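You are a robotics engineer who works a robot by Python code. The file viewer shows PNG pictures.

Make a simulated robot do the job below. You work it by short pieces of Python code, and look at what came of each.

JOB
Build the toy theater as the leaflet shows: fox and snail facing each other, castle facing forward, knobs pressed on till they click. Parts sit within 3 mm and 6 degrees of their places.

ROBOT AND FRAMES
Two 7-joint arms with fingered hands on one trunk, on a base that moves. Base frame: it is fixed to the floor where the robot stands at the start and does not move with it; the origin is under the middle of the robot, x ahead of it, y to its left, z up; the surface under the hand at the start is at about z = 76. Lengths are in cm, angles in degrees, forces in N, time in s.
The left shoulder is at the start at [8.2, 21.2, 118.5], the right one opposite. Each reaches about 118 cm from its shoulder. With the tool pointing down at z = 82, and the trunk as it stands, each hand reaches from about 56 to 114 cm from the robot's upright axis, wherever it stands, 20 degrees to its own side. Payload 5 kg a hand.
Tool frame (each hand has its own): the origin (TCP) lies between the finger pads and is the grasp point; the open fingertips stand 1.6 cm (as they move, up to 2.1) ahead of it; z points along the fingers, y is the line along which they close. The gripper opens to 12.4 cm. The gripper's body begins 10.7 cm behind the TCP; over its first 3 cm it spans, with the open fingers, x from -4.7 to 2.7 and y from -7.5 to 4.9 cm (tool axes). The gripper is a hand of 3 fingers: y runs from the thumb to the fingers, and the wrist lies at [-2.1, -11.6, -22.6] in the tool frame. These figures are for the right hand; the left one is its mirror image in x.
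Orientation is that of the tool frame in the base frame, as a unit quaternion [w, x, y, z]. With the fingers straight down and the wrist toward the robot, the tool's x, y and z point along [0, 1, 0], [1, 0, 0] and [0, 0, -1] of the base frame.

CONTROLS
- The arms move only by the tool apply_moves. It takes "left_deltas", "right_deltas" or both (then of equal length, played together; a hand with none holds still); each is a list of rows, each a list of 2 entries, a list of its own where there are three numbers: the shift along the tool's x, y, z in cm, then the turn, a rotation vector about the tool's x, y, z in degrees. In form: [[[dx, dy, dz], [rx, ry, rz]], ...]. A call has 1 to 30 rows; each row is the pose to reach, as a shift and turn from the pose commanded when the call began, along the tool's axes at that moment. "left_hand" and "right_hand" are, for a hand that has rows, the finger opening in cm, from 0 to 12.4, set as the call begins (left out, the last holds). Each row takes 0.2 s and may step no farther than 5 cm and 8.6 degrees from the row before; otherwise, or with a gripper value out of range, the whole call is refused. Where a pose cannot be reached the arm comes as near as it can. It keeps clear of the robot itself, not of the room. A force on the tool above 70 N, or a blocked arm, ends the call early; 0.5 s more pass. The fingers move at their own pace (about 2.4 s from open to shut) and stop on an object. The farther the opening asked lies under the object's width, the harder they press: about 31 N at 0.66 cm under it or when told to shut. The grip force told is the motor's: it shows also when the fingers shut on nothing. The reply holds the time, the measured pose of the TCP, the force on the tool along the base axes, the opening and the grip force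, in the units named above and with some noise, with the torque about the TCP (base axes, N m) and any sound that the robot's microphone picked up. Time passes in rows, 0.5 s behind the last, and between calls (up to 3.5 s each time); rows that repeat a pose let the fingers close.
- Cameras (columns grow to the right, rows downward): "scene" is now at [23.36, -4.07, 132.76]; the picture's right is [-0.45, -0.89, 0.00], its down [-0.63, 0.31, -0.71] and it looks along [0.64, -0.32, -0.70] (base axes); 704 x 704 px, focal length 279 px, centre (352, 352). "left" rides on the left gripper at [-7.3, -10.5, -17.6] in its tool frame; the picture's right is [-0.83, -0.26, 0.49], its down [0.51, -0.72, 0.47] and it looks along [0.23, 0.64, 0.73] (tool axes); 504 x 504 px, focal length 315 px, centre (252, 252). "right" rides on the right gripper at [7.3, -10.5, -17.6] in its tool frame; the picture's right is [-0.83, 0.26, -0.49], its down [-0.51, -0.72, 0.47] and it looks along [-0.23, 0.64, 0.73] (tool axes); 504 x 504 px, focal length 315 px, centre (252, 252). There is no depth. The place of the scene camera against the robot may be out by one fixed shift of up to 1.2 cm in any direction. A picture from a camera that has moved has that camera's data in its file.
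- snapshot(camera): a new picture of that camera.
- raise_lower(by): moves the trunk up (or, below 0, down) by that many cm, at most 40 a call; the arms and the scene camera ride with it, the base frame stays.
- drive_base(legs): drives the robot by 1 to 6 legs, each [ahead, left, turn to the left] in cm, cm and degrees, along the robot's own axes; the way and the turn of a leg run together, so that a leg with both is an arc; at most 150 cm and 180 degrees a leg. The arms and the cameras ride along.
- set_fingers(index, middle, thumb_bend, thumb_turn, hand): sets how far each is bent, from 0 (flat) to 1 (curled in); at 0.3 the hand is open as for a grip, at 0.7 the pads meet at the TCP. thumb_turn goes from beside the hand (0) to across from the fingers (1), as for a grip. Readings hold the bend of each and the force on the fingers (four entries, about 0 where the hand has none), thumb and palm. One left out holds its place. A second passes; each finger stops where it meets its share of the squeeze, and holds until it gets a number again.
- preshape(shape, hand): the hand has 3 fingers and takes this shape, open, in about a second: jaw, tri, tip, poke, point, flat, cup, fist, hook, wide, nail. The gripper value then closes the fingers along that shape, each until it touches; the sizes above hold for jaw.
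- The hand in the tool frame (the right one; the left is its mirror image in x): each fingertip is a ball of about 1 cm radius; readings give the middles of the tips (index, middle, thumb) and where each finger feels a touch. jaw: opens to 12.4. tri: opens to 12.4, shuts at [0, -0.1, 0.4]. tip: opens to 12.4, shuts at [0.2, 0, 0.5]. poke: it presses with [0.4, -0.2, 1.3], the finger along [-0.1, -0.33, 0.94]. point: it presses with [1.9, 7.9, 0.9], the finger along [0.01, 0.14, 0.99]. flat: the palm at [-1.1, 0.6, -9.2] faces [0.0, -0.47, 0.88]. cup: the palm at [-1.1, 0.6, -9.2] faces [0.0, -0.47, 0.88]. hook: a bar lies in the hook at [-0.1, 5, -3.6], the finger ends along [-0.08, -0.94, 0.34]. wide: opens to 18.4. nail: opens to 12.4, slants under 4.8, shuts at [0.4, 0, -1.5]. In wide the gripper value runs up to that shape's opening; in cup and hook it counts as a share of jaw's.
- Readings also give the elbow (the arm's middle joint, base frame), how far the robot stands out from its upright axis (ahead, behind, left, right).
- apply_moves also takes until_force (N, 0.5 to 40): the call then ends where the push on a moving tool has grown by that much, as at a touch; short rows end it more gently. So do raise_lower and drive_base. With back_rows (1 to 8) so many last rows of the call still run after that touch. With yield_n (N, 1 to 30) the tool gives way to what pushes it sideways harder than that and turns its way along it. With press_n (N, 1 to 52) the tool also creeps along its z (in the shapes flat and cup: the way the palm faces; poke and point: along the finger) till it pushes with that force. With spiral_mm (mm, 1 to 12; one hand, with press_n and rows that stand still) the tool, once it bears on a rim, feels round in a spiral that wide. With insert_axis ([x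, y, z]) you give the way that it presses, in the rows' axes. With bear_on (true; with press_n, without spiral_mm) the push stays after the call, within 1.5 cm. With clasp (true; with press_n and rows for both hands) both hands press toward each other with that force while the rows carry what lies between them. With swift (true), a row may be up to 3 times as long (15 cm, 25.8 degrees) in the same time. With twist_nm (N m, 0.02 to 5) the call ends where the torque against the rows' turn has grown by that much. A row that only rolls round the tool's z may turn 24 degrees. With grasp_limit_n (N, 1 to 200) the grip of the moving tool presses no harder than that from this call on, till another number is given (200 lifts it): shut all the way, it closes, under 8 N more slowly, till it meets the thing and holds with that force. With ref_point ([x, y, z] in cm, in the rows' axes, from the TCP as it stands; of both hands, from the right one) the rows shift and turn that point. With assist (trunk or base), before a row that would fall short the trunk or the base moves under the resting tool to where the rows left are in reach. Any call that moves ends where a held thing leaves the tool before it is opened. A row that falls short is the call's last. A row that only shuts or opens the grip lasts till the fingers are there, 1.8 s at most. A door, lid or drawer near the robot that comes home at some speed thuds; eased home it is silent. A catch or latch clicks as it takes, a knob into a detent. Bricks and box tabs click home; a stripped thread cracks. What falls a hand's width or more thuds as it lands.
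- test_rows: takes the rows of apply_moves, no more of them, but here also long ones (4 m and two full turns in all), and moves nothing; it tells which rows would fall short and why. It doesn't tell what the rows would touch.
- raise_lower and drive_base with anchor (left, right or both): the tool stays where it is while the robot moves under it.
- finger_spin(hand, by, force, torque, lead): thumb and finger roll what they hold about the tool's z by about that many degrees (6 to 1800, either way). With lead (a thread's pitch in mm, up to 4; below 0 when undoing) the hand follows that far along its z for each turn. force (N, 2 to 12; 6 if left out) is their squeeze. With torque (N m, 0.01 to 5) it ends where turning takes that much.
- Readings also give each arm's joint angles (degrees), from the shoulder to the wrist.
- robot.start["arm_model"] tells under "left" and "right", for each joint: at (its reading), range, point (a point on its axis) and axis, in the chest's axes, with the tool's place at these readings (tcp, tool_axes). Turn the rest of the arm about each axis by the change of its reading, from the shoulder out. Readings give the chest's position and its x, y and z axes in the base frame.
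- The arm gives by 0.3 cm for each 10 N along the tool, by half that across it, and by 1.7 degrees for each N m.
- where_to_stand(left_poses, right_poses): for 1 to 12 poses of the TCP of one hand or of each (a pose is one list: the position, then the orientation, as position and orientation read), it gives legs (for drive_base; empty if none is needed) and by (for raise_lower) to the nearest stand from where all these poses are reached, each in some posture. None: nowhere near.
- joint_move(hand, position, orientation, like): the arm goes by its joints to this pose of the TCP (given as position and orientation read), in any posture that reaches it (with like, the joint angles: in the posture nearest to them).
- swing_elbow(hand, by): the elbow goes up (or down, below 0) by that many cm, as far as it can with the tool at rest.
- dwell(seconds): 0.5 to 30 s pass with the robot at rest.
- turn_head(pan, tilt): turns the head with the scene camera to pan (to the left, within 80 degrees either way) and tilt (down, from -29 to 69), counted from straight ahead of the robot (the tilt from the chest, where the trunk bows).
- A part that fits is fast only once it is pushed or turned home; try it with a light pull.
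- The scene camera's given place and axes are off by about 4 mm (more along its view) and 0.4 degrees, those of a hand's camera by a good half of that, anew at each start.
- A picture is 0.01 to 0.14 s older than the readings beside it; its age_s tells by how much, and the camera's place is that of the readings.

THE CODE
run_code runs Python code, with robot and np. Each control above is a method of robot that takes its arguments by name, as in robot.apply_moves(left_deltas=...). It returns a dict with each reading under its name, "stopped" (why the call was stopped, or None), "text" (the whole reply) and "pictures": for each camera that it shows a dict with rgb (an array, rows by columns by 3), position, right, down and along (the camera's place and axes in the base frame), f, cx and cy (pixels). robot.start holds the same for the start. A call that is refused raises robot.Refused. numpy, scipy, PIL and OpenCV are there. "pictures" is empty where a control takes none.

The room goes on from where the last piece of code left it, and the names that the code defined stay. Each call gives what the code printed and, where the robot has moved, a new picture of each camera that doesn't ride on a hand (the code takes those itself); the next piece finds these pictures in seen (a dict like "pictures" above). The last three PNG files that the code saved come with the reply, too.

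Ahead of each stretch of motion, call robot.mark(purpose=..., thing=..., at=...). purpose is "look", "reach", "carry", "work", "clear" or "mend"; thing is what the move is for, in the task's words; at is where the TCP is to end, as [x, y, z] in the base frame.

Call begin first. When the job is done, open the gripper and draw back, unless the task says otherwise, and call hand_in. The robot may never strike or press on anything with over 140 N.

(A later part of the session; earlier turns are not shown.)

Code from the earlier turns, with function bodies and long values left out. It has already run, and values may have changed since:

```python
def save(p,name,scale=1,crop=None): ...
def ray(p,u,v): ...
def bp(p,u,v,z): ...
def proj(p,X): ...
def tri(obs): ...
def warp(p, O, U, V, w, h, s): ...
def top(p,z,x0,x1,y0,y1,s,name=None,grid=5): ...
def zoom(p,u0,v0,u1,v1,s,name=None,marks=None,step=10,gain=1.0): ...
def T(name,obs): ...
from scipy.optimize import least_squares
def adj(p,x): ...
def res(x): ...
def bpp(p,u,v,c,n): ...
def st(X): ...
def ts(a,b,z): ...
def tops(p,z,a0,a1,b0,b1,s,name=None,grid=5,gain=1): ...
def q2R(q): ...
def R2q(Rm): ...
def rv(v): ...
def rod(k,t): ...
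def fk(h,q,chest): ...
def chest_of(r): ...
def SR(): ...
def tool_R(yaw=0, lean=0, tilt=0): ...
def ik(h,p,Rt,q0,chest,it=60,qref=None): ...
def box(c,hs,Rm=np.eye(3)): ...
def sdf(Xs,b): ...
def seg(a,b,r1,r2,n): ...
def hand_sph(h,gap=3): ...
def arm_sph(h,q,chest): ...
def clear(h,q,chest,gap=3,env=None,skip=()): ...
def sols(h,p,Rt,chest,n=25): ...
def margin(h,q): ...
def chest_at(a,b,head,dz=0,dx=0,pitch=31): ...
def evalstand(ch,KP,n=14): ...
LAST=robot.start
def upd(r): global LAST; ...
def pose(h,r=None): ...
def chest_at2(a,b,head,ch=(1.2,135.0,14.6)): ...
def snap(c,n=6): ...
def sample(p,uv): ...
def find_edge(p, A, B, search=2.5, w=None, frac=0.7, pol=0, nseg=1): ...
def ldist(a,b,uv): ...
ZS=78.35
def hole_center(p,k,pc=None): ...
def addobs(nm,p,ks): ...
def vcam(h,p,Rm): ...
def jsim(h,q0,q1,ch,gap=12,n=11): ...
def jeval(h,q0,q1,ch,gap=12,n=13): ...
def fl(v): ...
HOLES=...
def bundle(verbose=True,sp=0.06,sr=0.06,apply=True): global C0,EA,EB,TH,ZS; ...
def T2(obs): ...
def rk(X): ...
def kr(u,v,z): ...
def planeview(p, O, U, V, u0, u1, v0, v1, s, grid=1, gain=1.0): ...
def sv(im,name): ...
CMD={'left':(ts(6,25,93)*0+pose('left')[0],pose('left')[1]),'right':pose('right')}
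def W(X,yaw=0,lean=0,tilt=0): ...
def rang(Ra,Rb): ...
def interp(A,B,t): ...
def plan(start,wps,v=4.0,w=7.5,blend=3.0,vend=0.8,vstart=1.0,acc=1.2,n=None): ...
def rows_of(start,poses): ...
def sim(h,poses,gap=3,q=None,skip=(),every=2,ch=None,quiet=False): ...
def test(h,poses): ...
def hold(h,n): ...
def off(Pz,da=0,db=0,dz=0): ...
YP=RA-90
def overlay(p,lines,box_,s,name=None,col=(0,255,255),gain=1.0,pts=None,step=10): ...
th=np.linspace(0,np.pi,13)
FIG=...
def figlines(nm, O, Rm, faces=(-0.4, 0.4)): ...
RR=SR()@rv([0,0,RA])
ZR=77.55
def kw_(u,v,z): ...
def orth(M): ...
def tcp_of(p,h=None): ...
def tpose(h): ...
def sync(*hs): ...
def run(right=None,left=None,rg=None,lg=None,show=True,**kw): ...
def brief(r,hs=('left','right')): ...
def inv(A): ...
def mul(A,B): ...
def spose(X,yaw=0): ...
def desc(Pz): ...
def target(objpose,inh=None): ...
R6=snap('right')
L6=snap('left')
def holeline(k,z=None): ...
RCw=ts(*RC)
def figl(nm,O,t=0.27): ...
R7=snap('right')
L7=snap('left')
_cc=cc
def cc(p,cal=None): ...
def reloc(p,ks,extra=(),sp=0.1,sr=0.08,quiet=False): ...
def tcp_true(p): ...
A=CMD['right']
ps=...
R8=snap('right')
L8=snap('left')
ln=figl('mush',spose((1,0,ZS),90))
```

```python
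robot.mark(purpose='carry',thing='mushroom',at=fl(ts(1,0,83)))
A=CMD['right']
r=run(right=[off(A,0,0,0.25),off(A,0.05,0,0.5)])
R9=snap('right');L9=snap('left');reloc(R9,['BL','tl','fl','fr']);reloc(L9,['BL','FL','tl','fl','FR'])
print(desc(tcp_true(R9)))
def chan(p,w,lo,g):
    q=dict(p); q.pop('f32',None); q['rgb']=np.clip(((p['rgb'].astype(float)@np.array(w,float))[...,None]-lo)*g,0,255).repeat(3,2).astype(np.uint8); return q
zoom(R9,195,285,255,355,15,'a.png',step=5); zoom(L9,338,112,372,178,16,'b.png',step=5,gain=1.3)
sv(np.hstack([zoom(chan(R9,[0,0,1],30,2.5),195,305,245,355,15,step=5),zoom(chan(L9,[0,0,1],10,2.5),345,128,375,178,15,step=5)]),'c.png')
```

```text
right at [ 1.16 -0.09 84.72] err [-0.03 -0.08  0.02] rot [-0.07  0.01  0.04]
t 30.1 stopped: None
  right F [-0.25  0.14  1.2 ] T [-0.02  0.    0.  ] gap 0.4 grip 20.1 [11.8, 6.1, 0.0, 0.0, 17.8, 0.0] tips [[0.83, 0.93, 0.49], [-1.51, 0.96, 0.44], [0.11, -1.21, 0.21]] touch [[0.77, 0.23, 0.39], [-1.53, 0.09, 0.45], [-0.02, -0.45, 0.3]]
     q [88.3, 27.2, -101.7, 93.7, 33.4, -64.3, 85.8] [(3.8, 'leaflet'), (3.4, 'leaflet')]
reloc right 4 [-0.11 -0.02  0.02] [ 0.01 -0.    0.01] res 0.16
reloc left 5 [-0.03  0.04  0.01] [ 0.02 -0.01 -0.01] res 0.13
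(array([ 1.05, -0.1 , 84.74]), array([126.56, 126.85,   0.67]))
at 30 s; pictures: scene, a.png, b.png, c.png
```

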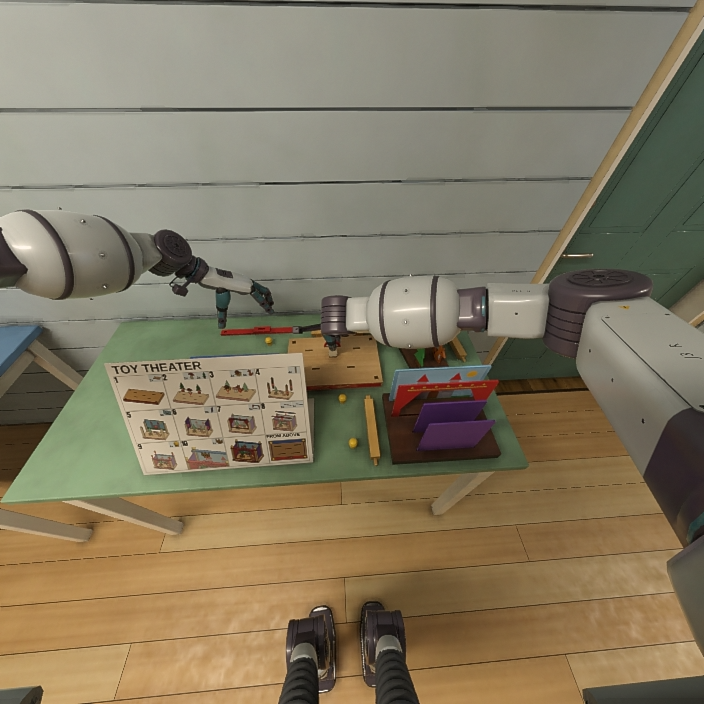

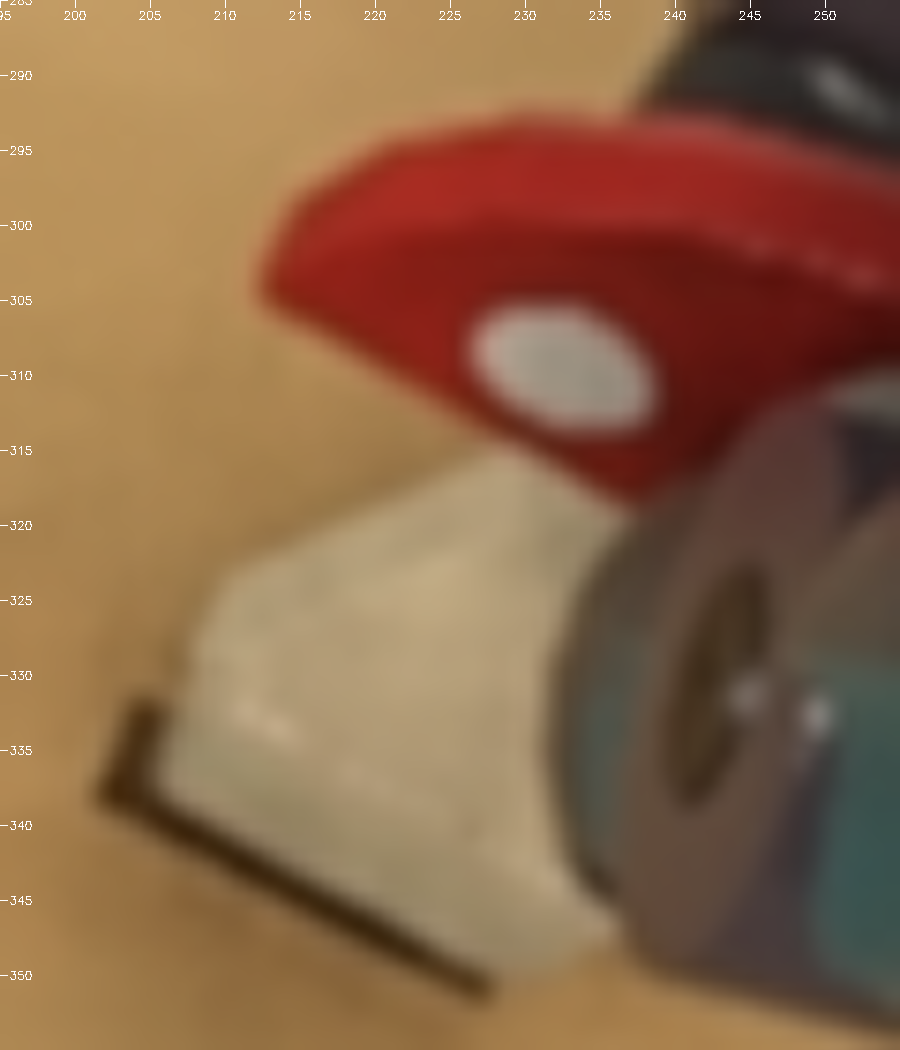

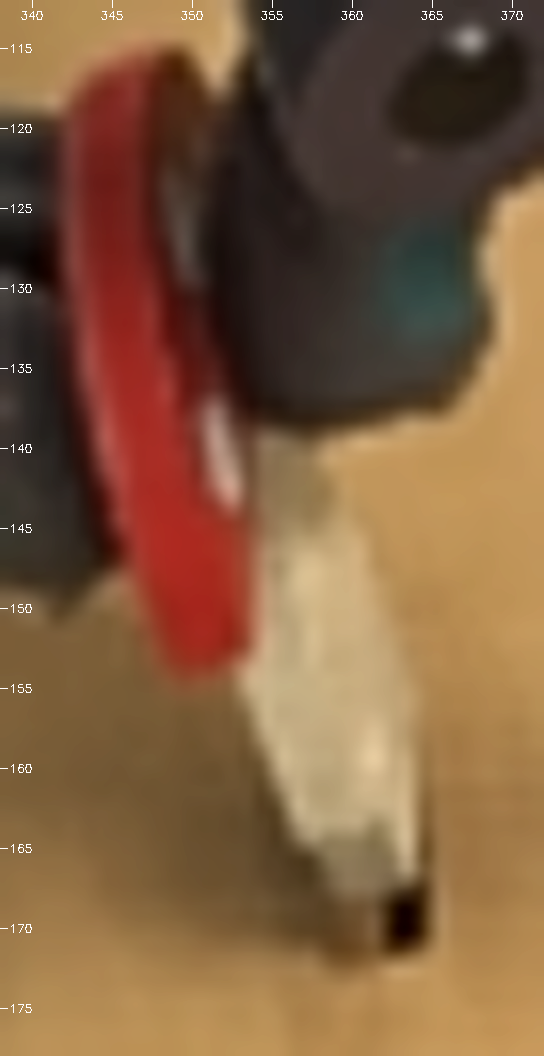

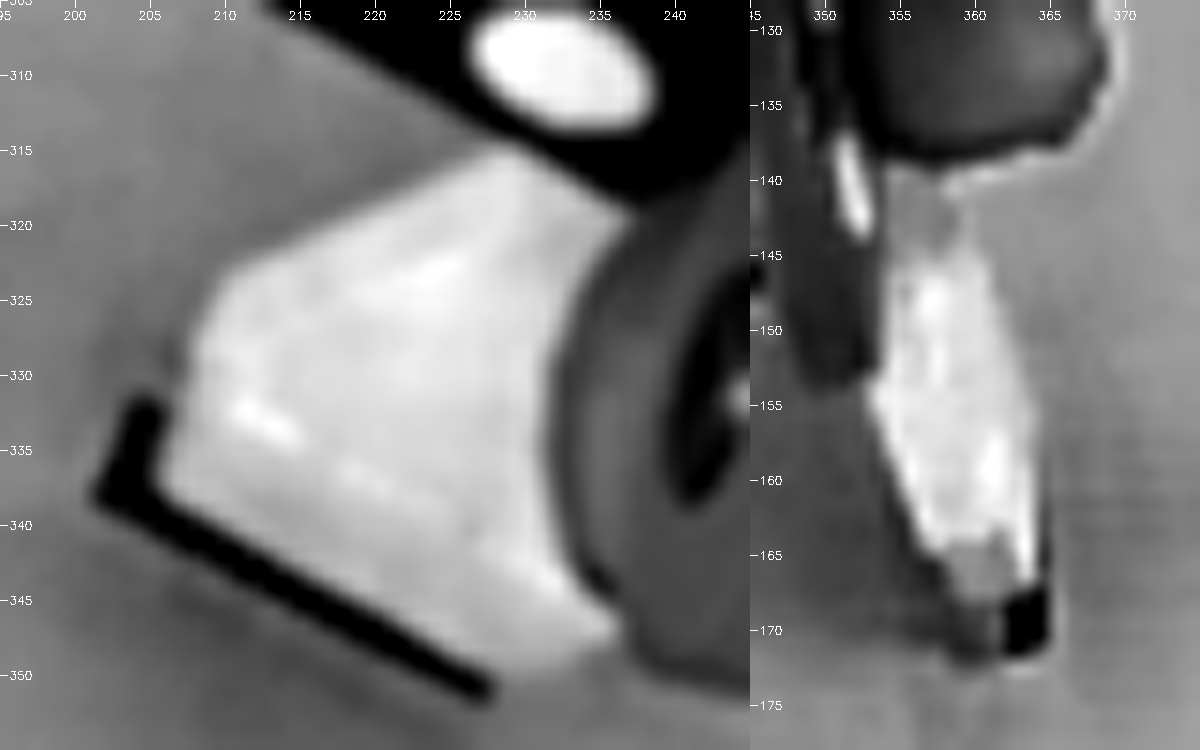

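```python
print('tab front +b',T2([(R9,204.9,337.7),(L9,364.0,167.0)]))
print('stem front +b',T2([(R9,207.3,329.8),(L9,362.0,163.4)]))
print('stem back +b',T2([(R9,209.8,323.2),(L9,357.0,164.9)]))
print('cap front +b',T2([(R9,211.8,305.1),(L9,353.7,153.3)]))
print('cap back +b',T2([(R9,214.6,298.4),(L9,348.7,154.8)]))
for z in (79.1,79.2): print('tab front',st(bp(cc(R9),229.8,350.8,z)),st(bp(cc(R9),204.9,337.7,z)))
```

```text
tab front +b (array([ 0.59,  1.14, 79.29]), np.float64(0.4))
stem front +b (array([ 0.65,  1.53, 80.44]), np.float64(0.2))
stem back +b (array([ 1.26,  1.52, 80.4 ]), np.float64(0.1))
cap front +b (array([ 0.92,  2.68, 83.51]), np.float64(0.0))
cap back +b (array([ 1.49,  2.67, 83.5 ]), np.float64(0.0))
tab front [ 0.62 -1.22 79.1 ] [ 0.64  1.1  79.1 ]
tab front [ 0.58 -1.19 79.2 ] [ 0.6   1.13 79.2 ]
at 30 s; pictures: none, as the robot has not moved
```

```python
Om=(ts(0.965,-0.03,80.43),SR()@rv([0,4.5,0])@rv([0,0,90]))
T9=tcp_true(R9); INH=mul(inv(T9),Om); CMD['right']=T9
def ob(a,b,z,tilt): return target((ts(a,b,z),SR()@rv([0,tilt,0])@rv([0,0,90])))
ps=[ob(1.0,-0.01,80.43,3),ob(1.04,0,80.35,1.2),ob(1.04,0,80.2,1.2)]+[ob(1.03,0,z,1.0) for z in (80.0,79.8,79.55,79.25,78.95,78.7,78.45)]
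sim('right',ps,0.5,quiet=True)
r=run(right=ps,until_force=4)
R10=snap('right');L10=snap('left');reloc(R10,['BL','tl','fl','fr']);reloc(L10,['BL','FL','tl','fl','FR'])
print(desc(tcp_true(R10)),desc(mul(tcp_true(R10),INH)))
FIG['mush']=[np.r_[np.c_[2.7*np.cos(th),3.1+2.65*np.sin(th)],[[2.7,3.1]]],np.array([[-0.9,3.1],[-1.55,0],[1.55,0],[0.9,3.1]])]
FIG['tab']=[np.array([[-1.15,0],[-1.15,-1.25],[1.15,-1.25],[1.15,0]])]
ln=figl('mush',spose((1,0,ZS),90))
overlay(R10,ln,(185,285,265,360),14,'a.png');overlay(L10,ln,(330,110,380,185),14,'b.png')
```

```text
sim right 10 rows hand (2.4, 'leaflet', 3) arm (2.8, 'leaflet', 5) err 0.0 margin 44 q [  86.   27. -103.   94.   27.  -64.   89.]
right at [ 1.    0.02 84.34] err [0.14 0.09 1.58] rot [ 0.25 -0.42  0.1 ]
t 32.0 stopped: stopped in row 7 (right hand): the force on the tool changed by as much as was asked; the commanded pose now lies on the row's line, as far along as the tool got
  * stopped in row 7 (right hand) the force on the tool changed by as much as was asked; the commanded pose now lies on the row's line, as far along as the tool got
  right F [ 0.47 -0.18  1.  ] T [ 0.04  0.01 -0.01] gap 0.36 grip 20.4 [11.4, 6.1, 0.0, 0.0, 17.6, 0.0] tips [[0.83, 0.93, 0.49], [-1.51, 0.96, 0.44], [0.02, -1.21, 0.33]] touch [[0.72, 0.21, 0.34], [-1.59, 0.06, 0.45], [-0.05, -0.48, 0.23]]
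     q [86.8, 27.7, -101.8, 95.2, 27.1, -64.8, 89.0] [(2.4, 'leaflet'), (2.9, 'leaflet')]
reloc right 4 [-0.07 -0.06 -0.14] [-0.    0.02 -0.03] res 0.11
reloc left 5 [-0.03  0.04 -0.01] [0.02 0.   0.  ] res 0.12
(array([ 0.92, -0.05, 84.2 ]), array([124.63, 125.02,   5.18])) (array([ 1.12,  0.04, 79.89]), array([ 0.66,  0.28, 90.07]))
at 32 s; pictures: scene, a.png, b.png
```

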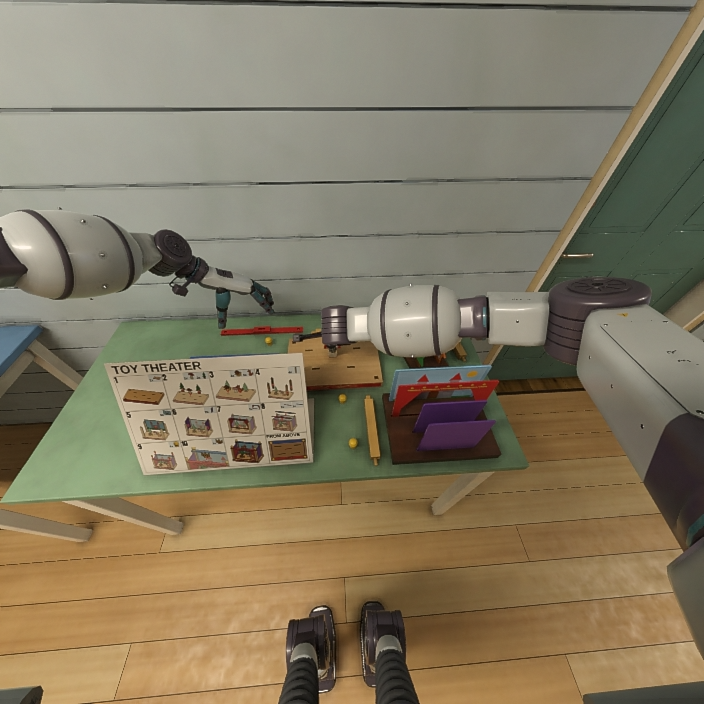

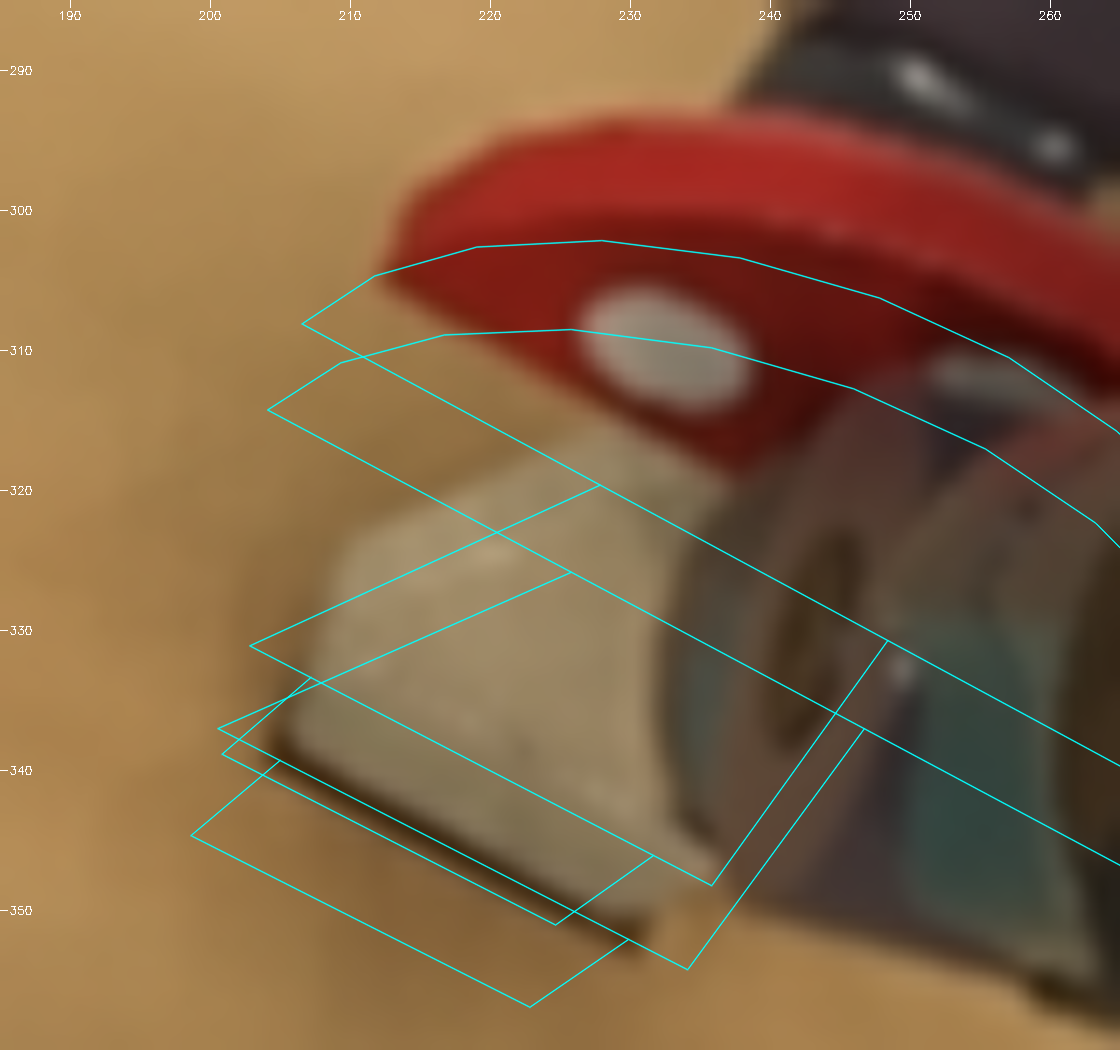

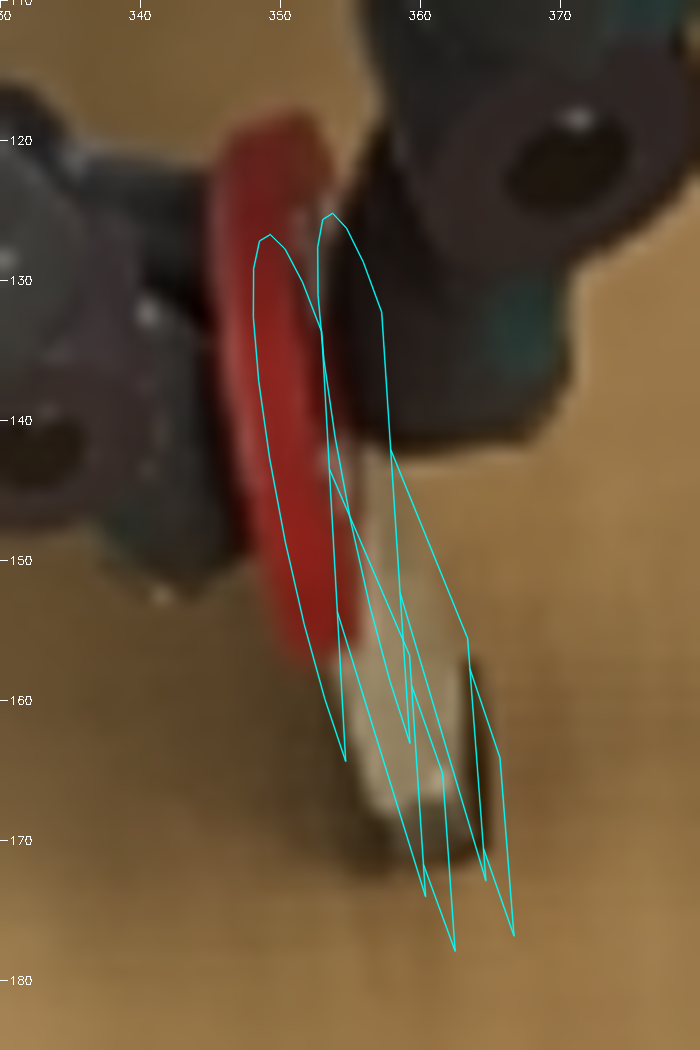

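```python
A=CMD['right']
ps=[off(A,d,-0.02,0) for d in (-0.05,-0.1,-0.14,-0.18)]+[off(A,-0.18,-0.02,0)]*8
r=run(right=ps,press_n=2.5)
R11=snap('right');L11=snap('left');reloc(R11,['BL','tl','fl','fr']);reloc(L11,['BL','FL','tl','fl','FR'])
print(desc(tcp_true(R11)),desc(mul(tcp_true(R11),INH)))
overlay(R11,ln,(185,285,265,360),14,'a.png');overlay(L11,ln,(330,110,380,185),14,'b.png')
```

```text
right at [ 0.87  0.04 84.16] err [ 0.06  0.04 -0.18] rot [-0.05 -0.05 -0.06]
t 34.6 stopped: None
  right F [ 0.23 -0.42  2.32] T [ 0.02 -0.02 -0.02] gap 0.36 grip 20.0 [11.9, 6.2, 0.0, 0.1, 17.8, 0.0] tips [[0.83, 0.93, 0.49], [-1.51, 0.96, 0.44], [0.02, -1.21, 0.33]] touch [[0.78, 0.14, 0.36], [-1.51, 0.11, 0.39], [0.06, -0.33, 0.28]]
     q [86.7, 27.8, -101.7, 95.3, 26.9, -64.9, 89.1] [(2.4, 'leaflet'), (2.9, 'leaflet')]
reloc right 4 [-0.09 -0.08  0.02] [-0.   -0.01  0.01] res 0.15
reloc left 5 [-0.03  0.06  0.02] [ 0.02 -0.   -0.01] res 0.09
(array([ 0.79, -0.04, 84.18]), array([124.59, 124.93,   5.21])) (array([ 1.  ,  0.05, 79.87]), array([ 0.57,  0.25, 90.05]))
at 35 s; pictures: scene, a.png, b.png
```

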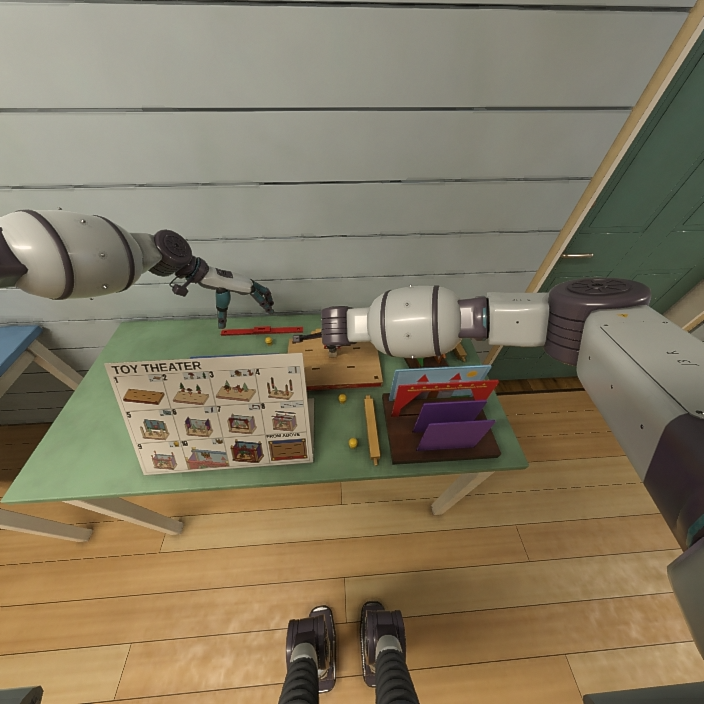

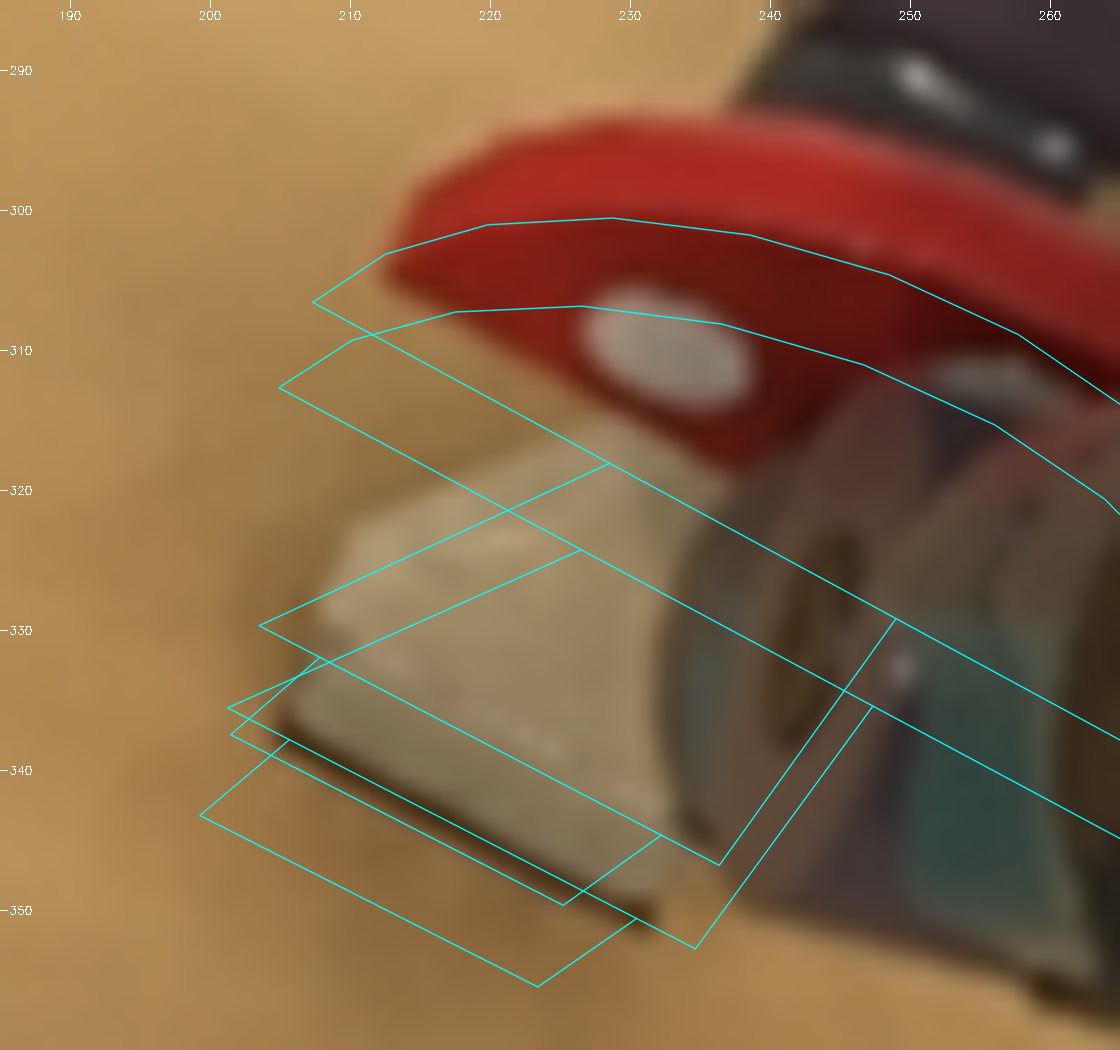

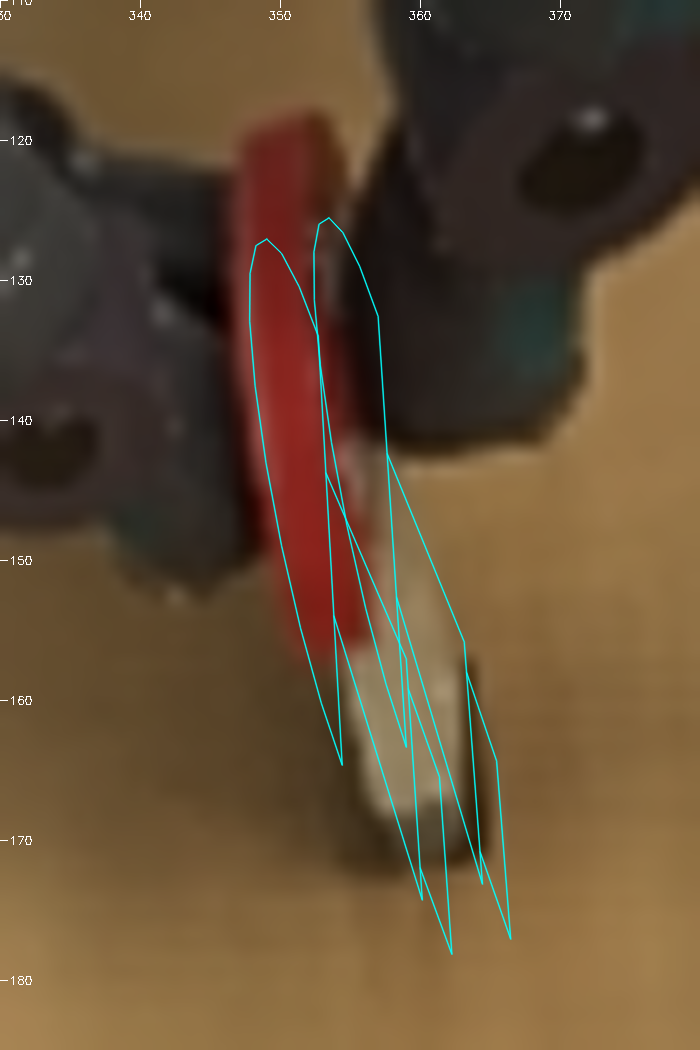

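```python
A=CMD['right']
ps=[off(A,d,-0.02,0) for d in (-0.07,-0.14,-0.21,-0.28,-0.33,-0.33,-0.3,-0.25,-0.2)]+[off(A,-0.15,-0.02,0)]*5
r=run(right=ps,press_n=2.5)
R12=snap('right');L12=snap('left');reloc(R12,['BL','tl','fl','fr']);reloc(L12,['BL','FL','tl','fl','FR'])
print(desc(tcp_true(R12)),desc(mul(tcp_true(R12),INH)))
overlay(R12,ln,(185,285,265,360),14,'a.png');overlay(L12,ln,(330,110,380,185),14,'b.png')
```

```text
right at [ 0.79 -0.09 83.35] err [ 0.07 -0.1  -0.81] rot [0.1  0.03 0.1 ]
t 37.8 stopped: None
  right F [ 0.39 -0.06  0.06] T [-0.01 -0.01  0.03] gap 0.34 grip 19.7 [11.1, 6.2, 0.1, 0.0, 17.2, 0.0] tips [[0.84, 0.9, 0.39], [-1.51, 0.96, 0.44], [0.02, -1.21, 0.33]] touch [[0.75, 0.14, 0.34], [-1.52, 0.18, 0.46], [0.01, -0.32, 0.26]]
     q [85.8, 27.7, -101.6, 94.9, 26.2, -64.6, 89.2] [(2.4, 'leaflet'), (2.8, 'leaflet')]
reloc right 3 [-0.14 -0.   -0.07] [0.   0.04 0.  ] res 0.07
reloc left 5 [-0.03  0.04 -0.01] [ 0.01 -0.    0.  ] res 0.16
(array([ 0.64, -0.09, 83.27]), array([124.59, 125.12,   5.25])) (array([ 0.84,  0.01, 78.96]), array([ 0.72,  0.24, 90.14]))
at 38 s; pictures: scene, a.png, b.png
```

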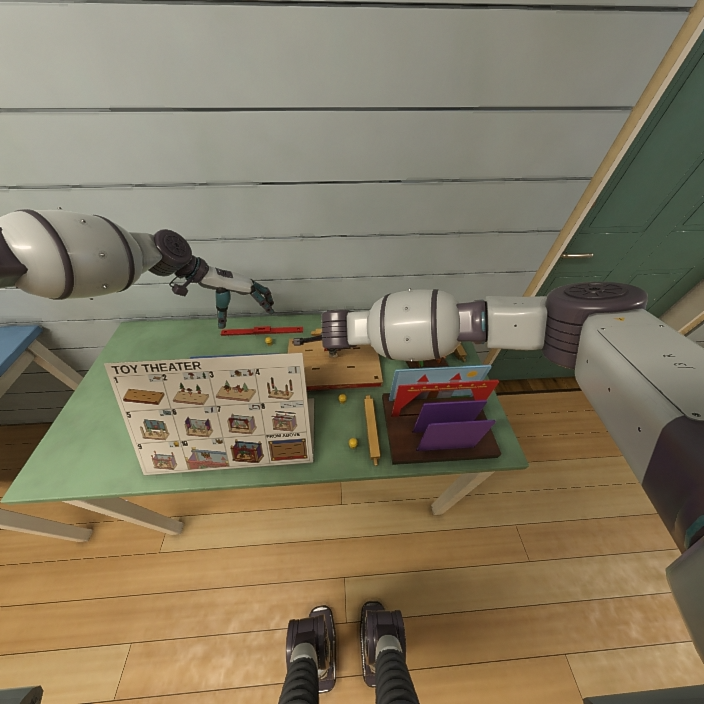

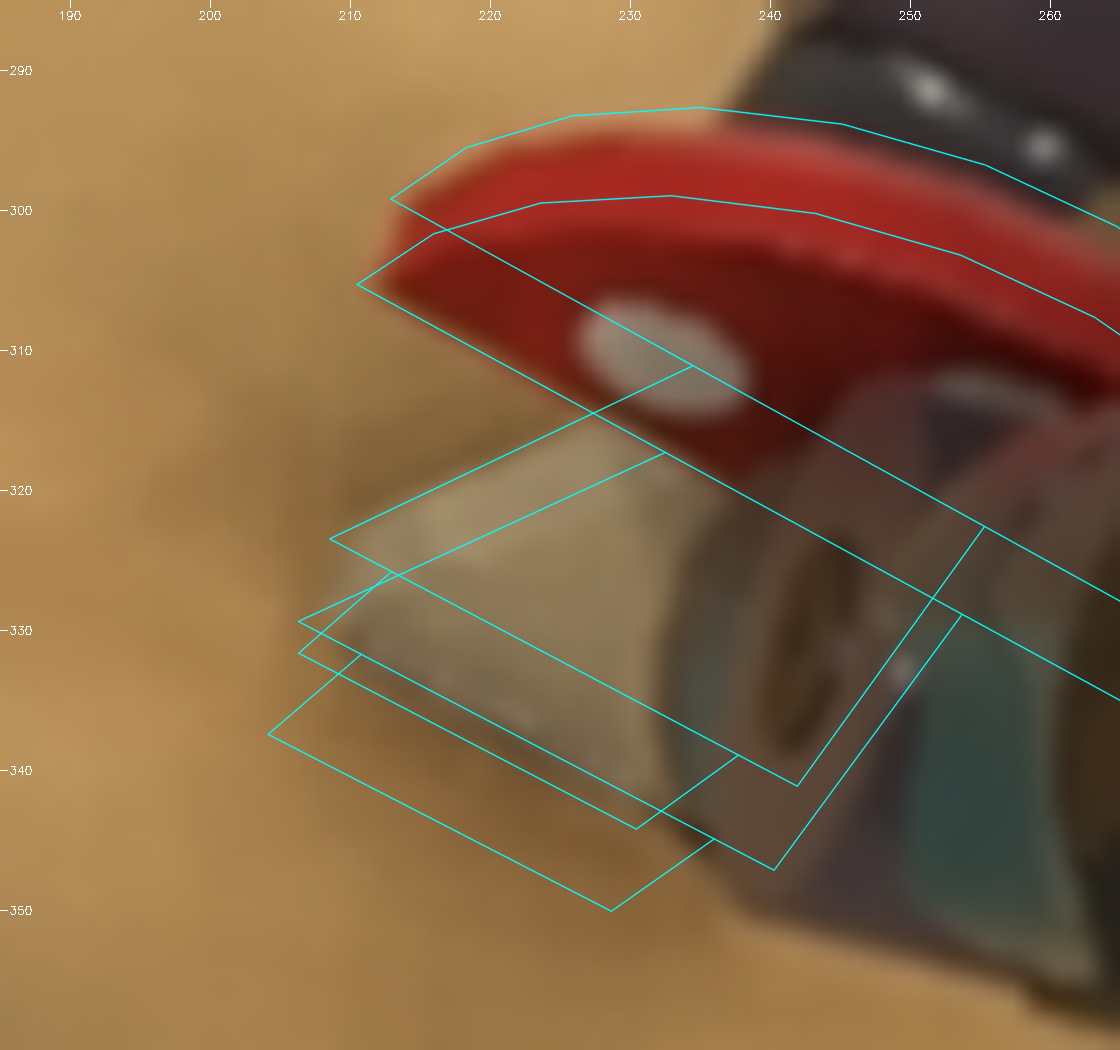

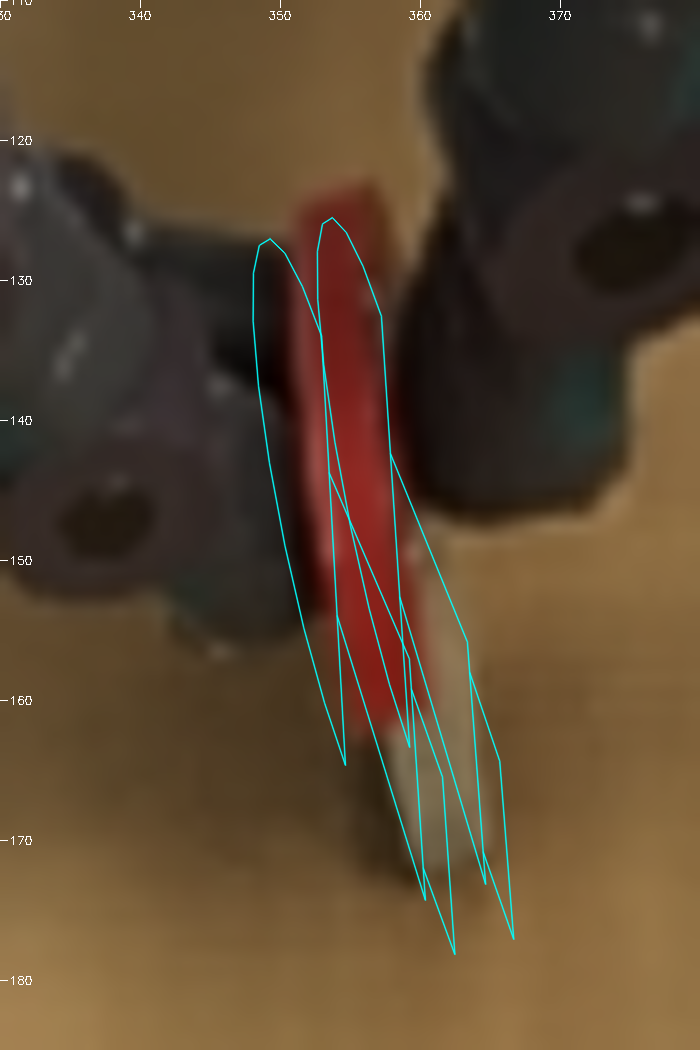

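```python
A=CMD['right']
r=run(right=[off(A,0.1,0.01,-0.12),off(A,0.18,0.01,-0.3),off(A,0.2,0.01,-0.5),off(A,0.2,0.01,-0.7)],until_force=4)
p=snap('right',2);reloc(p,['BL','tl','fl','fr']);Oz=desc(mul(tcp_true(p),INH));print(Oz)
GT=kr(0.1+0.34,3.45,ZR+3.5+0.42)
sync('right');A=CMD['right']
ps=plan(A,[off(A,dz=7.5),W(GT+[0,4,13],-50),W(GT+[0,0,11],YP),W(GT+[0,0,4],YP)],blend=[3,5,3],vstart=0.5)
sim('right',ps,3,every=3)
```

```text
right at [ 0.85 -0.12 83.03] err [-0.14 -0.04  0.38] rot [ 0.04  0.05 -0.13]
t 39.3 stopped: stopped in row 4 (right hand): the force on the tool changed by as much as was asked; the commanded pose now lies on the row's line, as far along as the tool got
  * stopped in row 4 (right hand) the force on the tool changed by as much as was asked; the commanded pose now lies on the row's line, as far along as the tool got
  right F [-0.94  1.08  0.5 ] T [-0.01  0.02 -0.01] gap 0.34 grip 19.9 [11.2, 6.0, 0.0, 0.1, 17.7, 0.0] tips [[0.82, 0.9, 0.46], [-1.51, 0.96, 0.44], [0.02, -1.21, 0.33]] touch [[0.8, 0.25, 0.4], [-1.49, 0.11, 0.48], [-0.07, -0.41, 0.3]]
     q [85.6, 27.6, -101.5, 94.4, 26.1, -64.3, 89.0] [(2.6, 'leaflet'), (2.9, 'leaflet')]
reloc right 4 [-0.02 -0.05 -0.03] [-0.04  0.02  0.07] res 0.12
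(array([ 1.03, -0.07, 78.7 ]), array([ 0.73,  0.26, 90.07]))
    0 [ 0.85 -0.12 84.07] [  86.   28. -101.   95.   27.  -65.   89.] 0.01 [(2.3, 'leaflet'), (2.9, 'leaflet')]
    3 [ 1.56 -3.29 91.11] [ 90.  31. -98. 100.  33. -72.  90.] 0.0 [(6.9, 'leaflet'), (7.3, 'leaflet')]
    6 [  3.66 -12.57  92.81] [ 91.  35. -95.  97.  37. -83. 100.] 0.0 [(12.9, 'stage'), (13.0, 'leaflet')]
    9 [  5.51 -21.13  94.11] [ 91.  37. -92.  91.  43. -92. 109.] 0.0 [(14.9, 'stage'), (18.8, 'sky')]
    12 [  5.71 -24.9   92.85] [  89.   35.  -89.   84.   46. -101.  122.] 0.0 [(14.1, 'frack'), (17.9, 'sky')]
    15 [  5.71 -25.68  86.57] [ 85.  32. -90.  78.  45. -99. 126.] 0.0 [(7.9, 'frack'), (13.1, 'sky')]
    16 [  5.71 -25.68  85.47] [ 84.  32. -90.  78.  45. -98. 126.] 0.01 [(6.8, 'frack'), (12.3, 'sky')]
sim right 17 rows hand (2.3, 'leaflet', 0) arm (2.9, 'leaflet', 0) err 0.01 margin 13 q [ 84.  32. -90.  78.  45. -98. 126.]
at 39 s; pictures: scene
```

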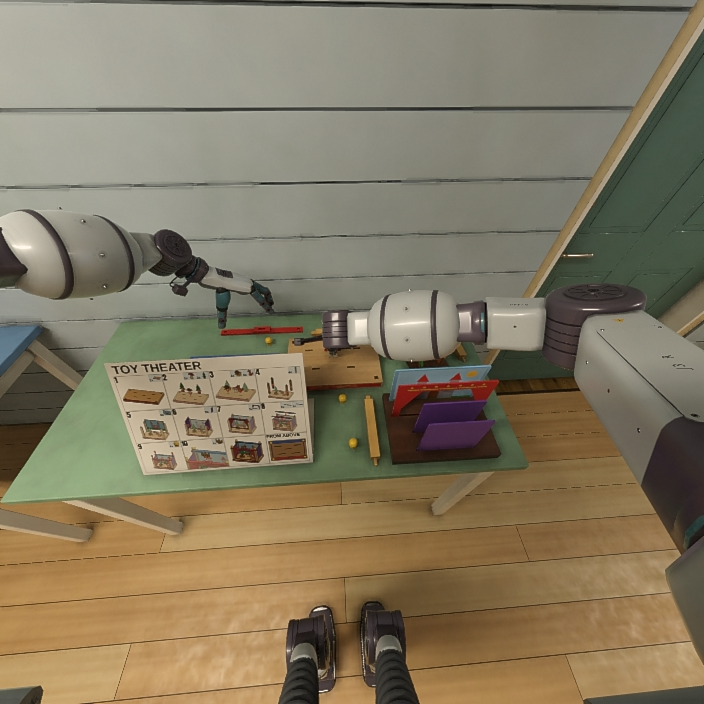

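```python
robot.mark(purpose='clear',thing='mushroom',at=fl(off(A,dz=7.5)[0]))
GT=kr(0.08+0.34,3.47,ZR+3.5+0.42)
ps=[A,A]+plan(A,[off(A,dz=7.5),W(GT+[0,4,13],-50),W(GT+[0,0,11],YP),W(GT,YP)],blend=[3,5,3],vstart=0.5,vend=0.5)
robot.mark(purpose='reach',thing='tree',at=fl(ts(*GT)))
r=run(right=ps,rg=3.0)
R13=snap('right');L13=snap('left');reloc(L13,['BL','FL','tl','fl','FR'])
ln=figl('tree',(kw_(0.1,3.52,ZR),RR))+figl('tree',(kw_(-8.4,3.52,ZR),RR))
p_,R_=tcp_of(R13); tips=np.array(LAST['right_fingertips'])@R_.T+p_
overlay(R13,ln,(150,230,470,450),3.5,'a.png',pts=tips);overlay(L13,ln+figl('mush',spose((1,0,ZS),90)),(280,0,420,190),6,'b.png',pts=tips)
```

```text
right at [  5.91 -25.7   81.52] err [ 0.22 -0.04  0.05] rot [-0.4   0.14 -0.  ]
t 44.7 stopped: None
  right F [-0.4  -0.43  0.1 ] T [ 0.01 -0.01  0.03] gap 2.89 grip 0.1 [0.0, 0.0, 0.0, 0.0, 0.0, 0.0] tips [[0.92, 2.51, 0.49], [-1.48, 2.5, 0.51], [0.0, -2.61, 0.38]] touch None
     q [81.9, 30.0, -90.7, 73.4, 43.5, -95.0, 126.2] [(2.9, 'frack'), (9.4, 'sky')]
reloc left 5 [-0.03  0.04 -0.01] [ 0.01  0.   -0.  ] res 0.15
at 45 s; pictures: scene, a.png, b.png
```

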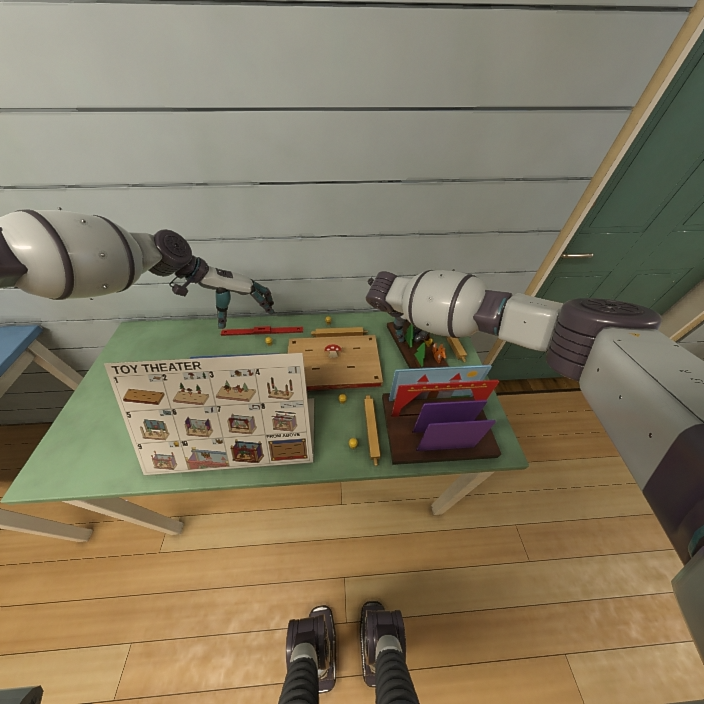

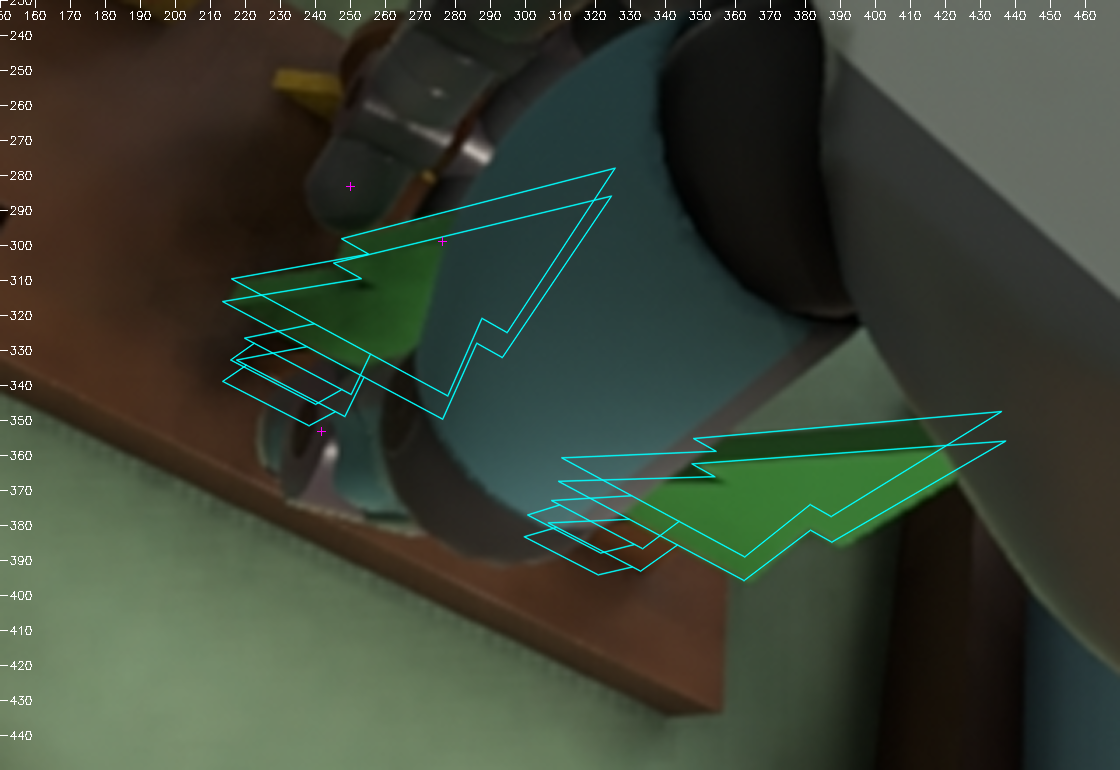

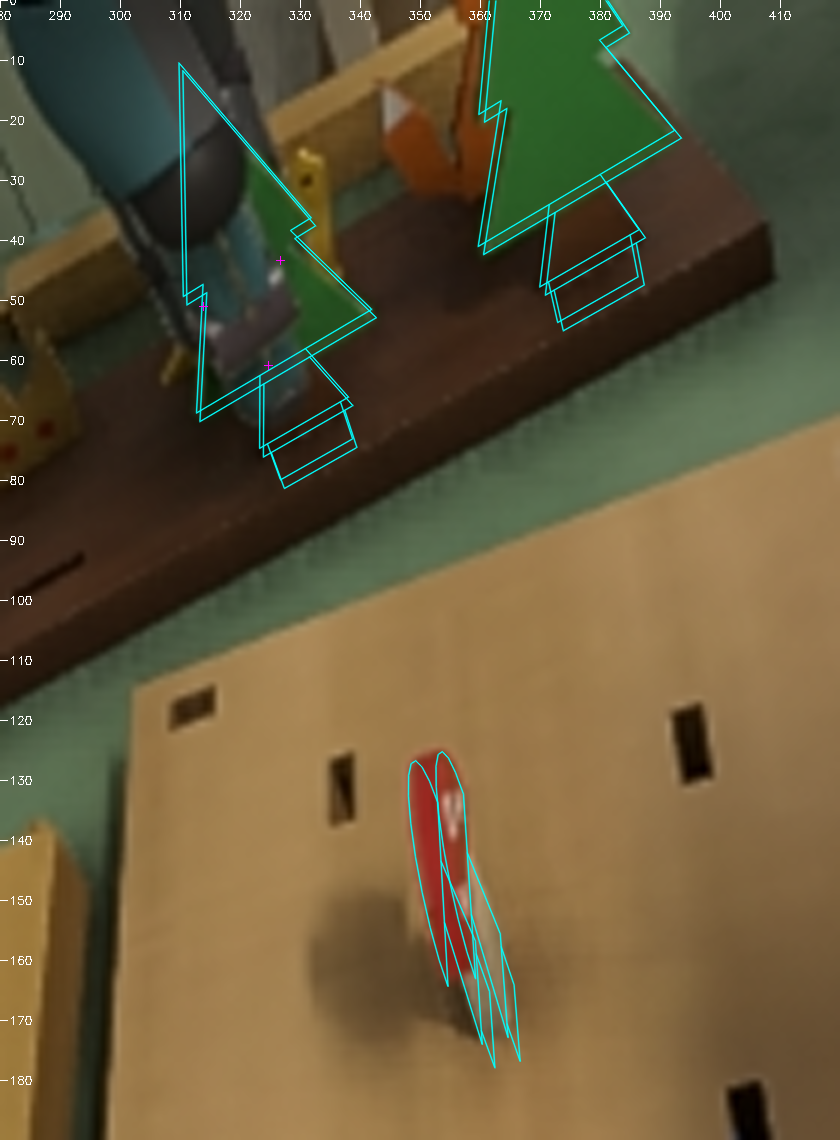

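```python
r=run(right=hold('right',2),rg=0,grasp_limit_n=25)
INH=mul(inv(CMD['right']),(kw_(0.1,3.52,ZR+0.1),RR)); INH=(np.array([INH[0][0],-0.12,INH[0][2]]),INH[1]); print(INH)
A=CMD['right']; hv=target(spose((4.2,-8,ZS+2.0),90))
ps=plan(A,[off(A,dz=4.5),off(hv,dz=2.5),hv],blend=[2,2.5],vstart=0.5,vend=0.5)
sim('right',ps,0.5,quiet=True)
robot.mark(purpose='carry',thing='tree',at=fl(target(spose((4.2,-8,ZS),90))[0]))
r=run(right=ps)
Ra=snap('right');La=snap('left');reloc(Ra,['BL','tl','fl','fr']);reloc(La,['BL','FL','tl','fl','FR'])
O=mul(tcp_true(Ra),INH);print(desc(O)); ln=figl('tree',O)+[holeline('tr')]
overlay(Ra,ln,(190,280,300,370),10,'a.png');overlay(La,ln,(295,40,365,150),10,'b.png');save(Ra,'c.png',1.5)
```

```text
right at [  5.89 -25.69  81.55] err [-0.02  0.02  0.03] rot [ 0.04 -0.06 -0.02]
t 46.5 stopped: None
  right F [-0.15 -0.09  0.27] T [ 0.03 -0.06 -0.06] gap 0.0 grip 25.1 [16.3, 6.7, 0.0, 0.0, 23.5, 0.1] tips [[0.78, 1.09, 0.6], [-1.53, 1.21, 0.47], [0.02, -0.9, 0.39]] touch [[0.74, 0.49, 0.46], [-1.65, 0.51, 0.37], [-0.01, -0.02, 0.43]]
     q [81.9, 30.1, -90.6, 73.5, 43.5, -95.0, 126.3] [(2.9, 'frack'), (9.4, 'sky')]
(array([-0.5 , -0.12,  3.9 ]), array([[ 1.  , -0.  , -0.  ],
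       [-0.  , -1.  ,  0.01],
       [-0.  , -0.01, -1.  ]]))
sim right 15 rows hand (4.0, 'frack', 0) arm (10.0, 'sky', 14) err 0.01 margin 17 q [  88.   33. -100.   91.   36.  -59.   79.]
right at [ 4.31 -7.56 84.75] err [ 0.01 -0.07  0.22] rot [ 0.35 -0.12  0.2 ]
t 50.0 stopped: None
  right F [-0.15  0.16 -0.5 ] T [-0.05 -0.02  0.03] gap 0.0 grip 25.0 [18.7, 7.4, 0.0, 0.0, 26.1, 0.1] tips [[0.79, 1.05, 0.47], [-1.56, 1.13, 0.38], [-0.06, -0.87, 0.42]] touch [[0.66, 0.43, 0.42], [-1.57, 0.44, 0.48], [-0.1, -0.22, 0.41]]
     q [88.0, 33.1, -99.9, 91.4, 36.0, -58.5, 78.9] [(5.0, 'stage'), (10.1, 'sky')]
reloc right 2 [-0.12  0.09 -0.08] [0.02 0.04 0.03] res 0.05
reloc left 5 [ 0.    0.11 -0.1 ] [0.01 0.   0.03] res 0.14
(array([ 4.09, -7.95, 80.76]), array([ 0.22, -0.35, 90.23]))
at 50 s; pictures: scene, a.png, b.png, c.png
```

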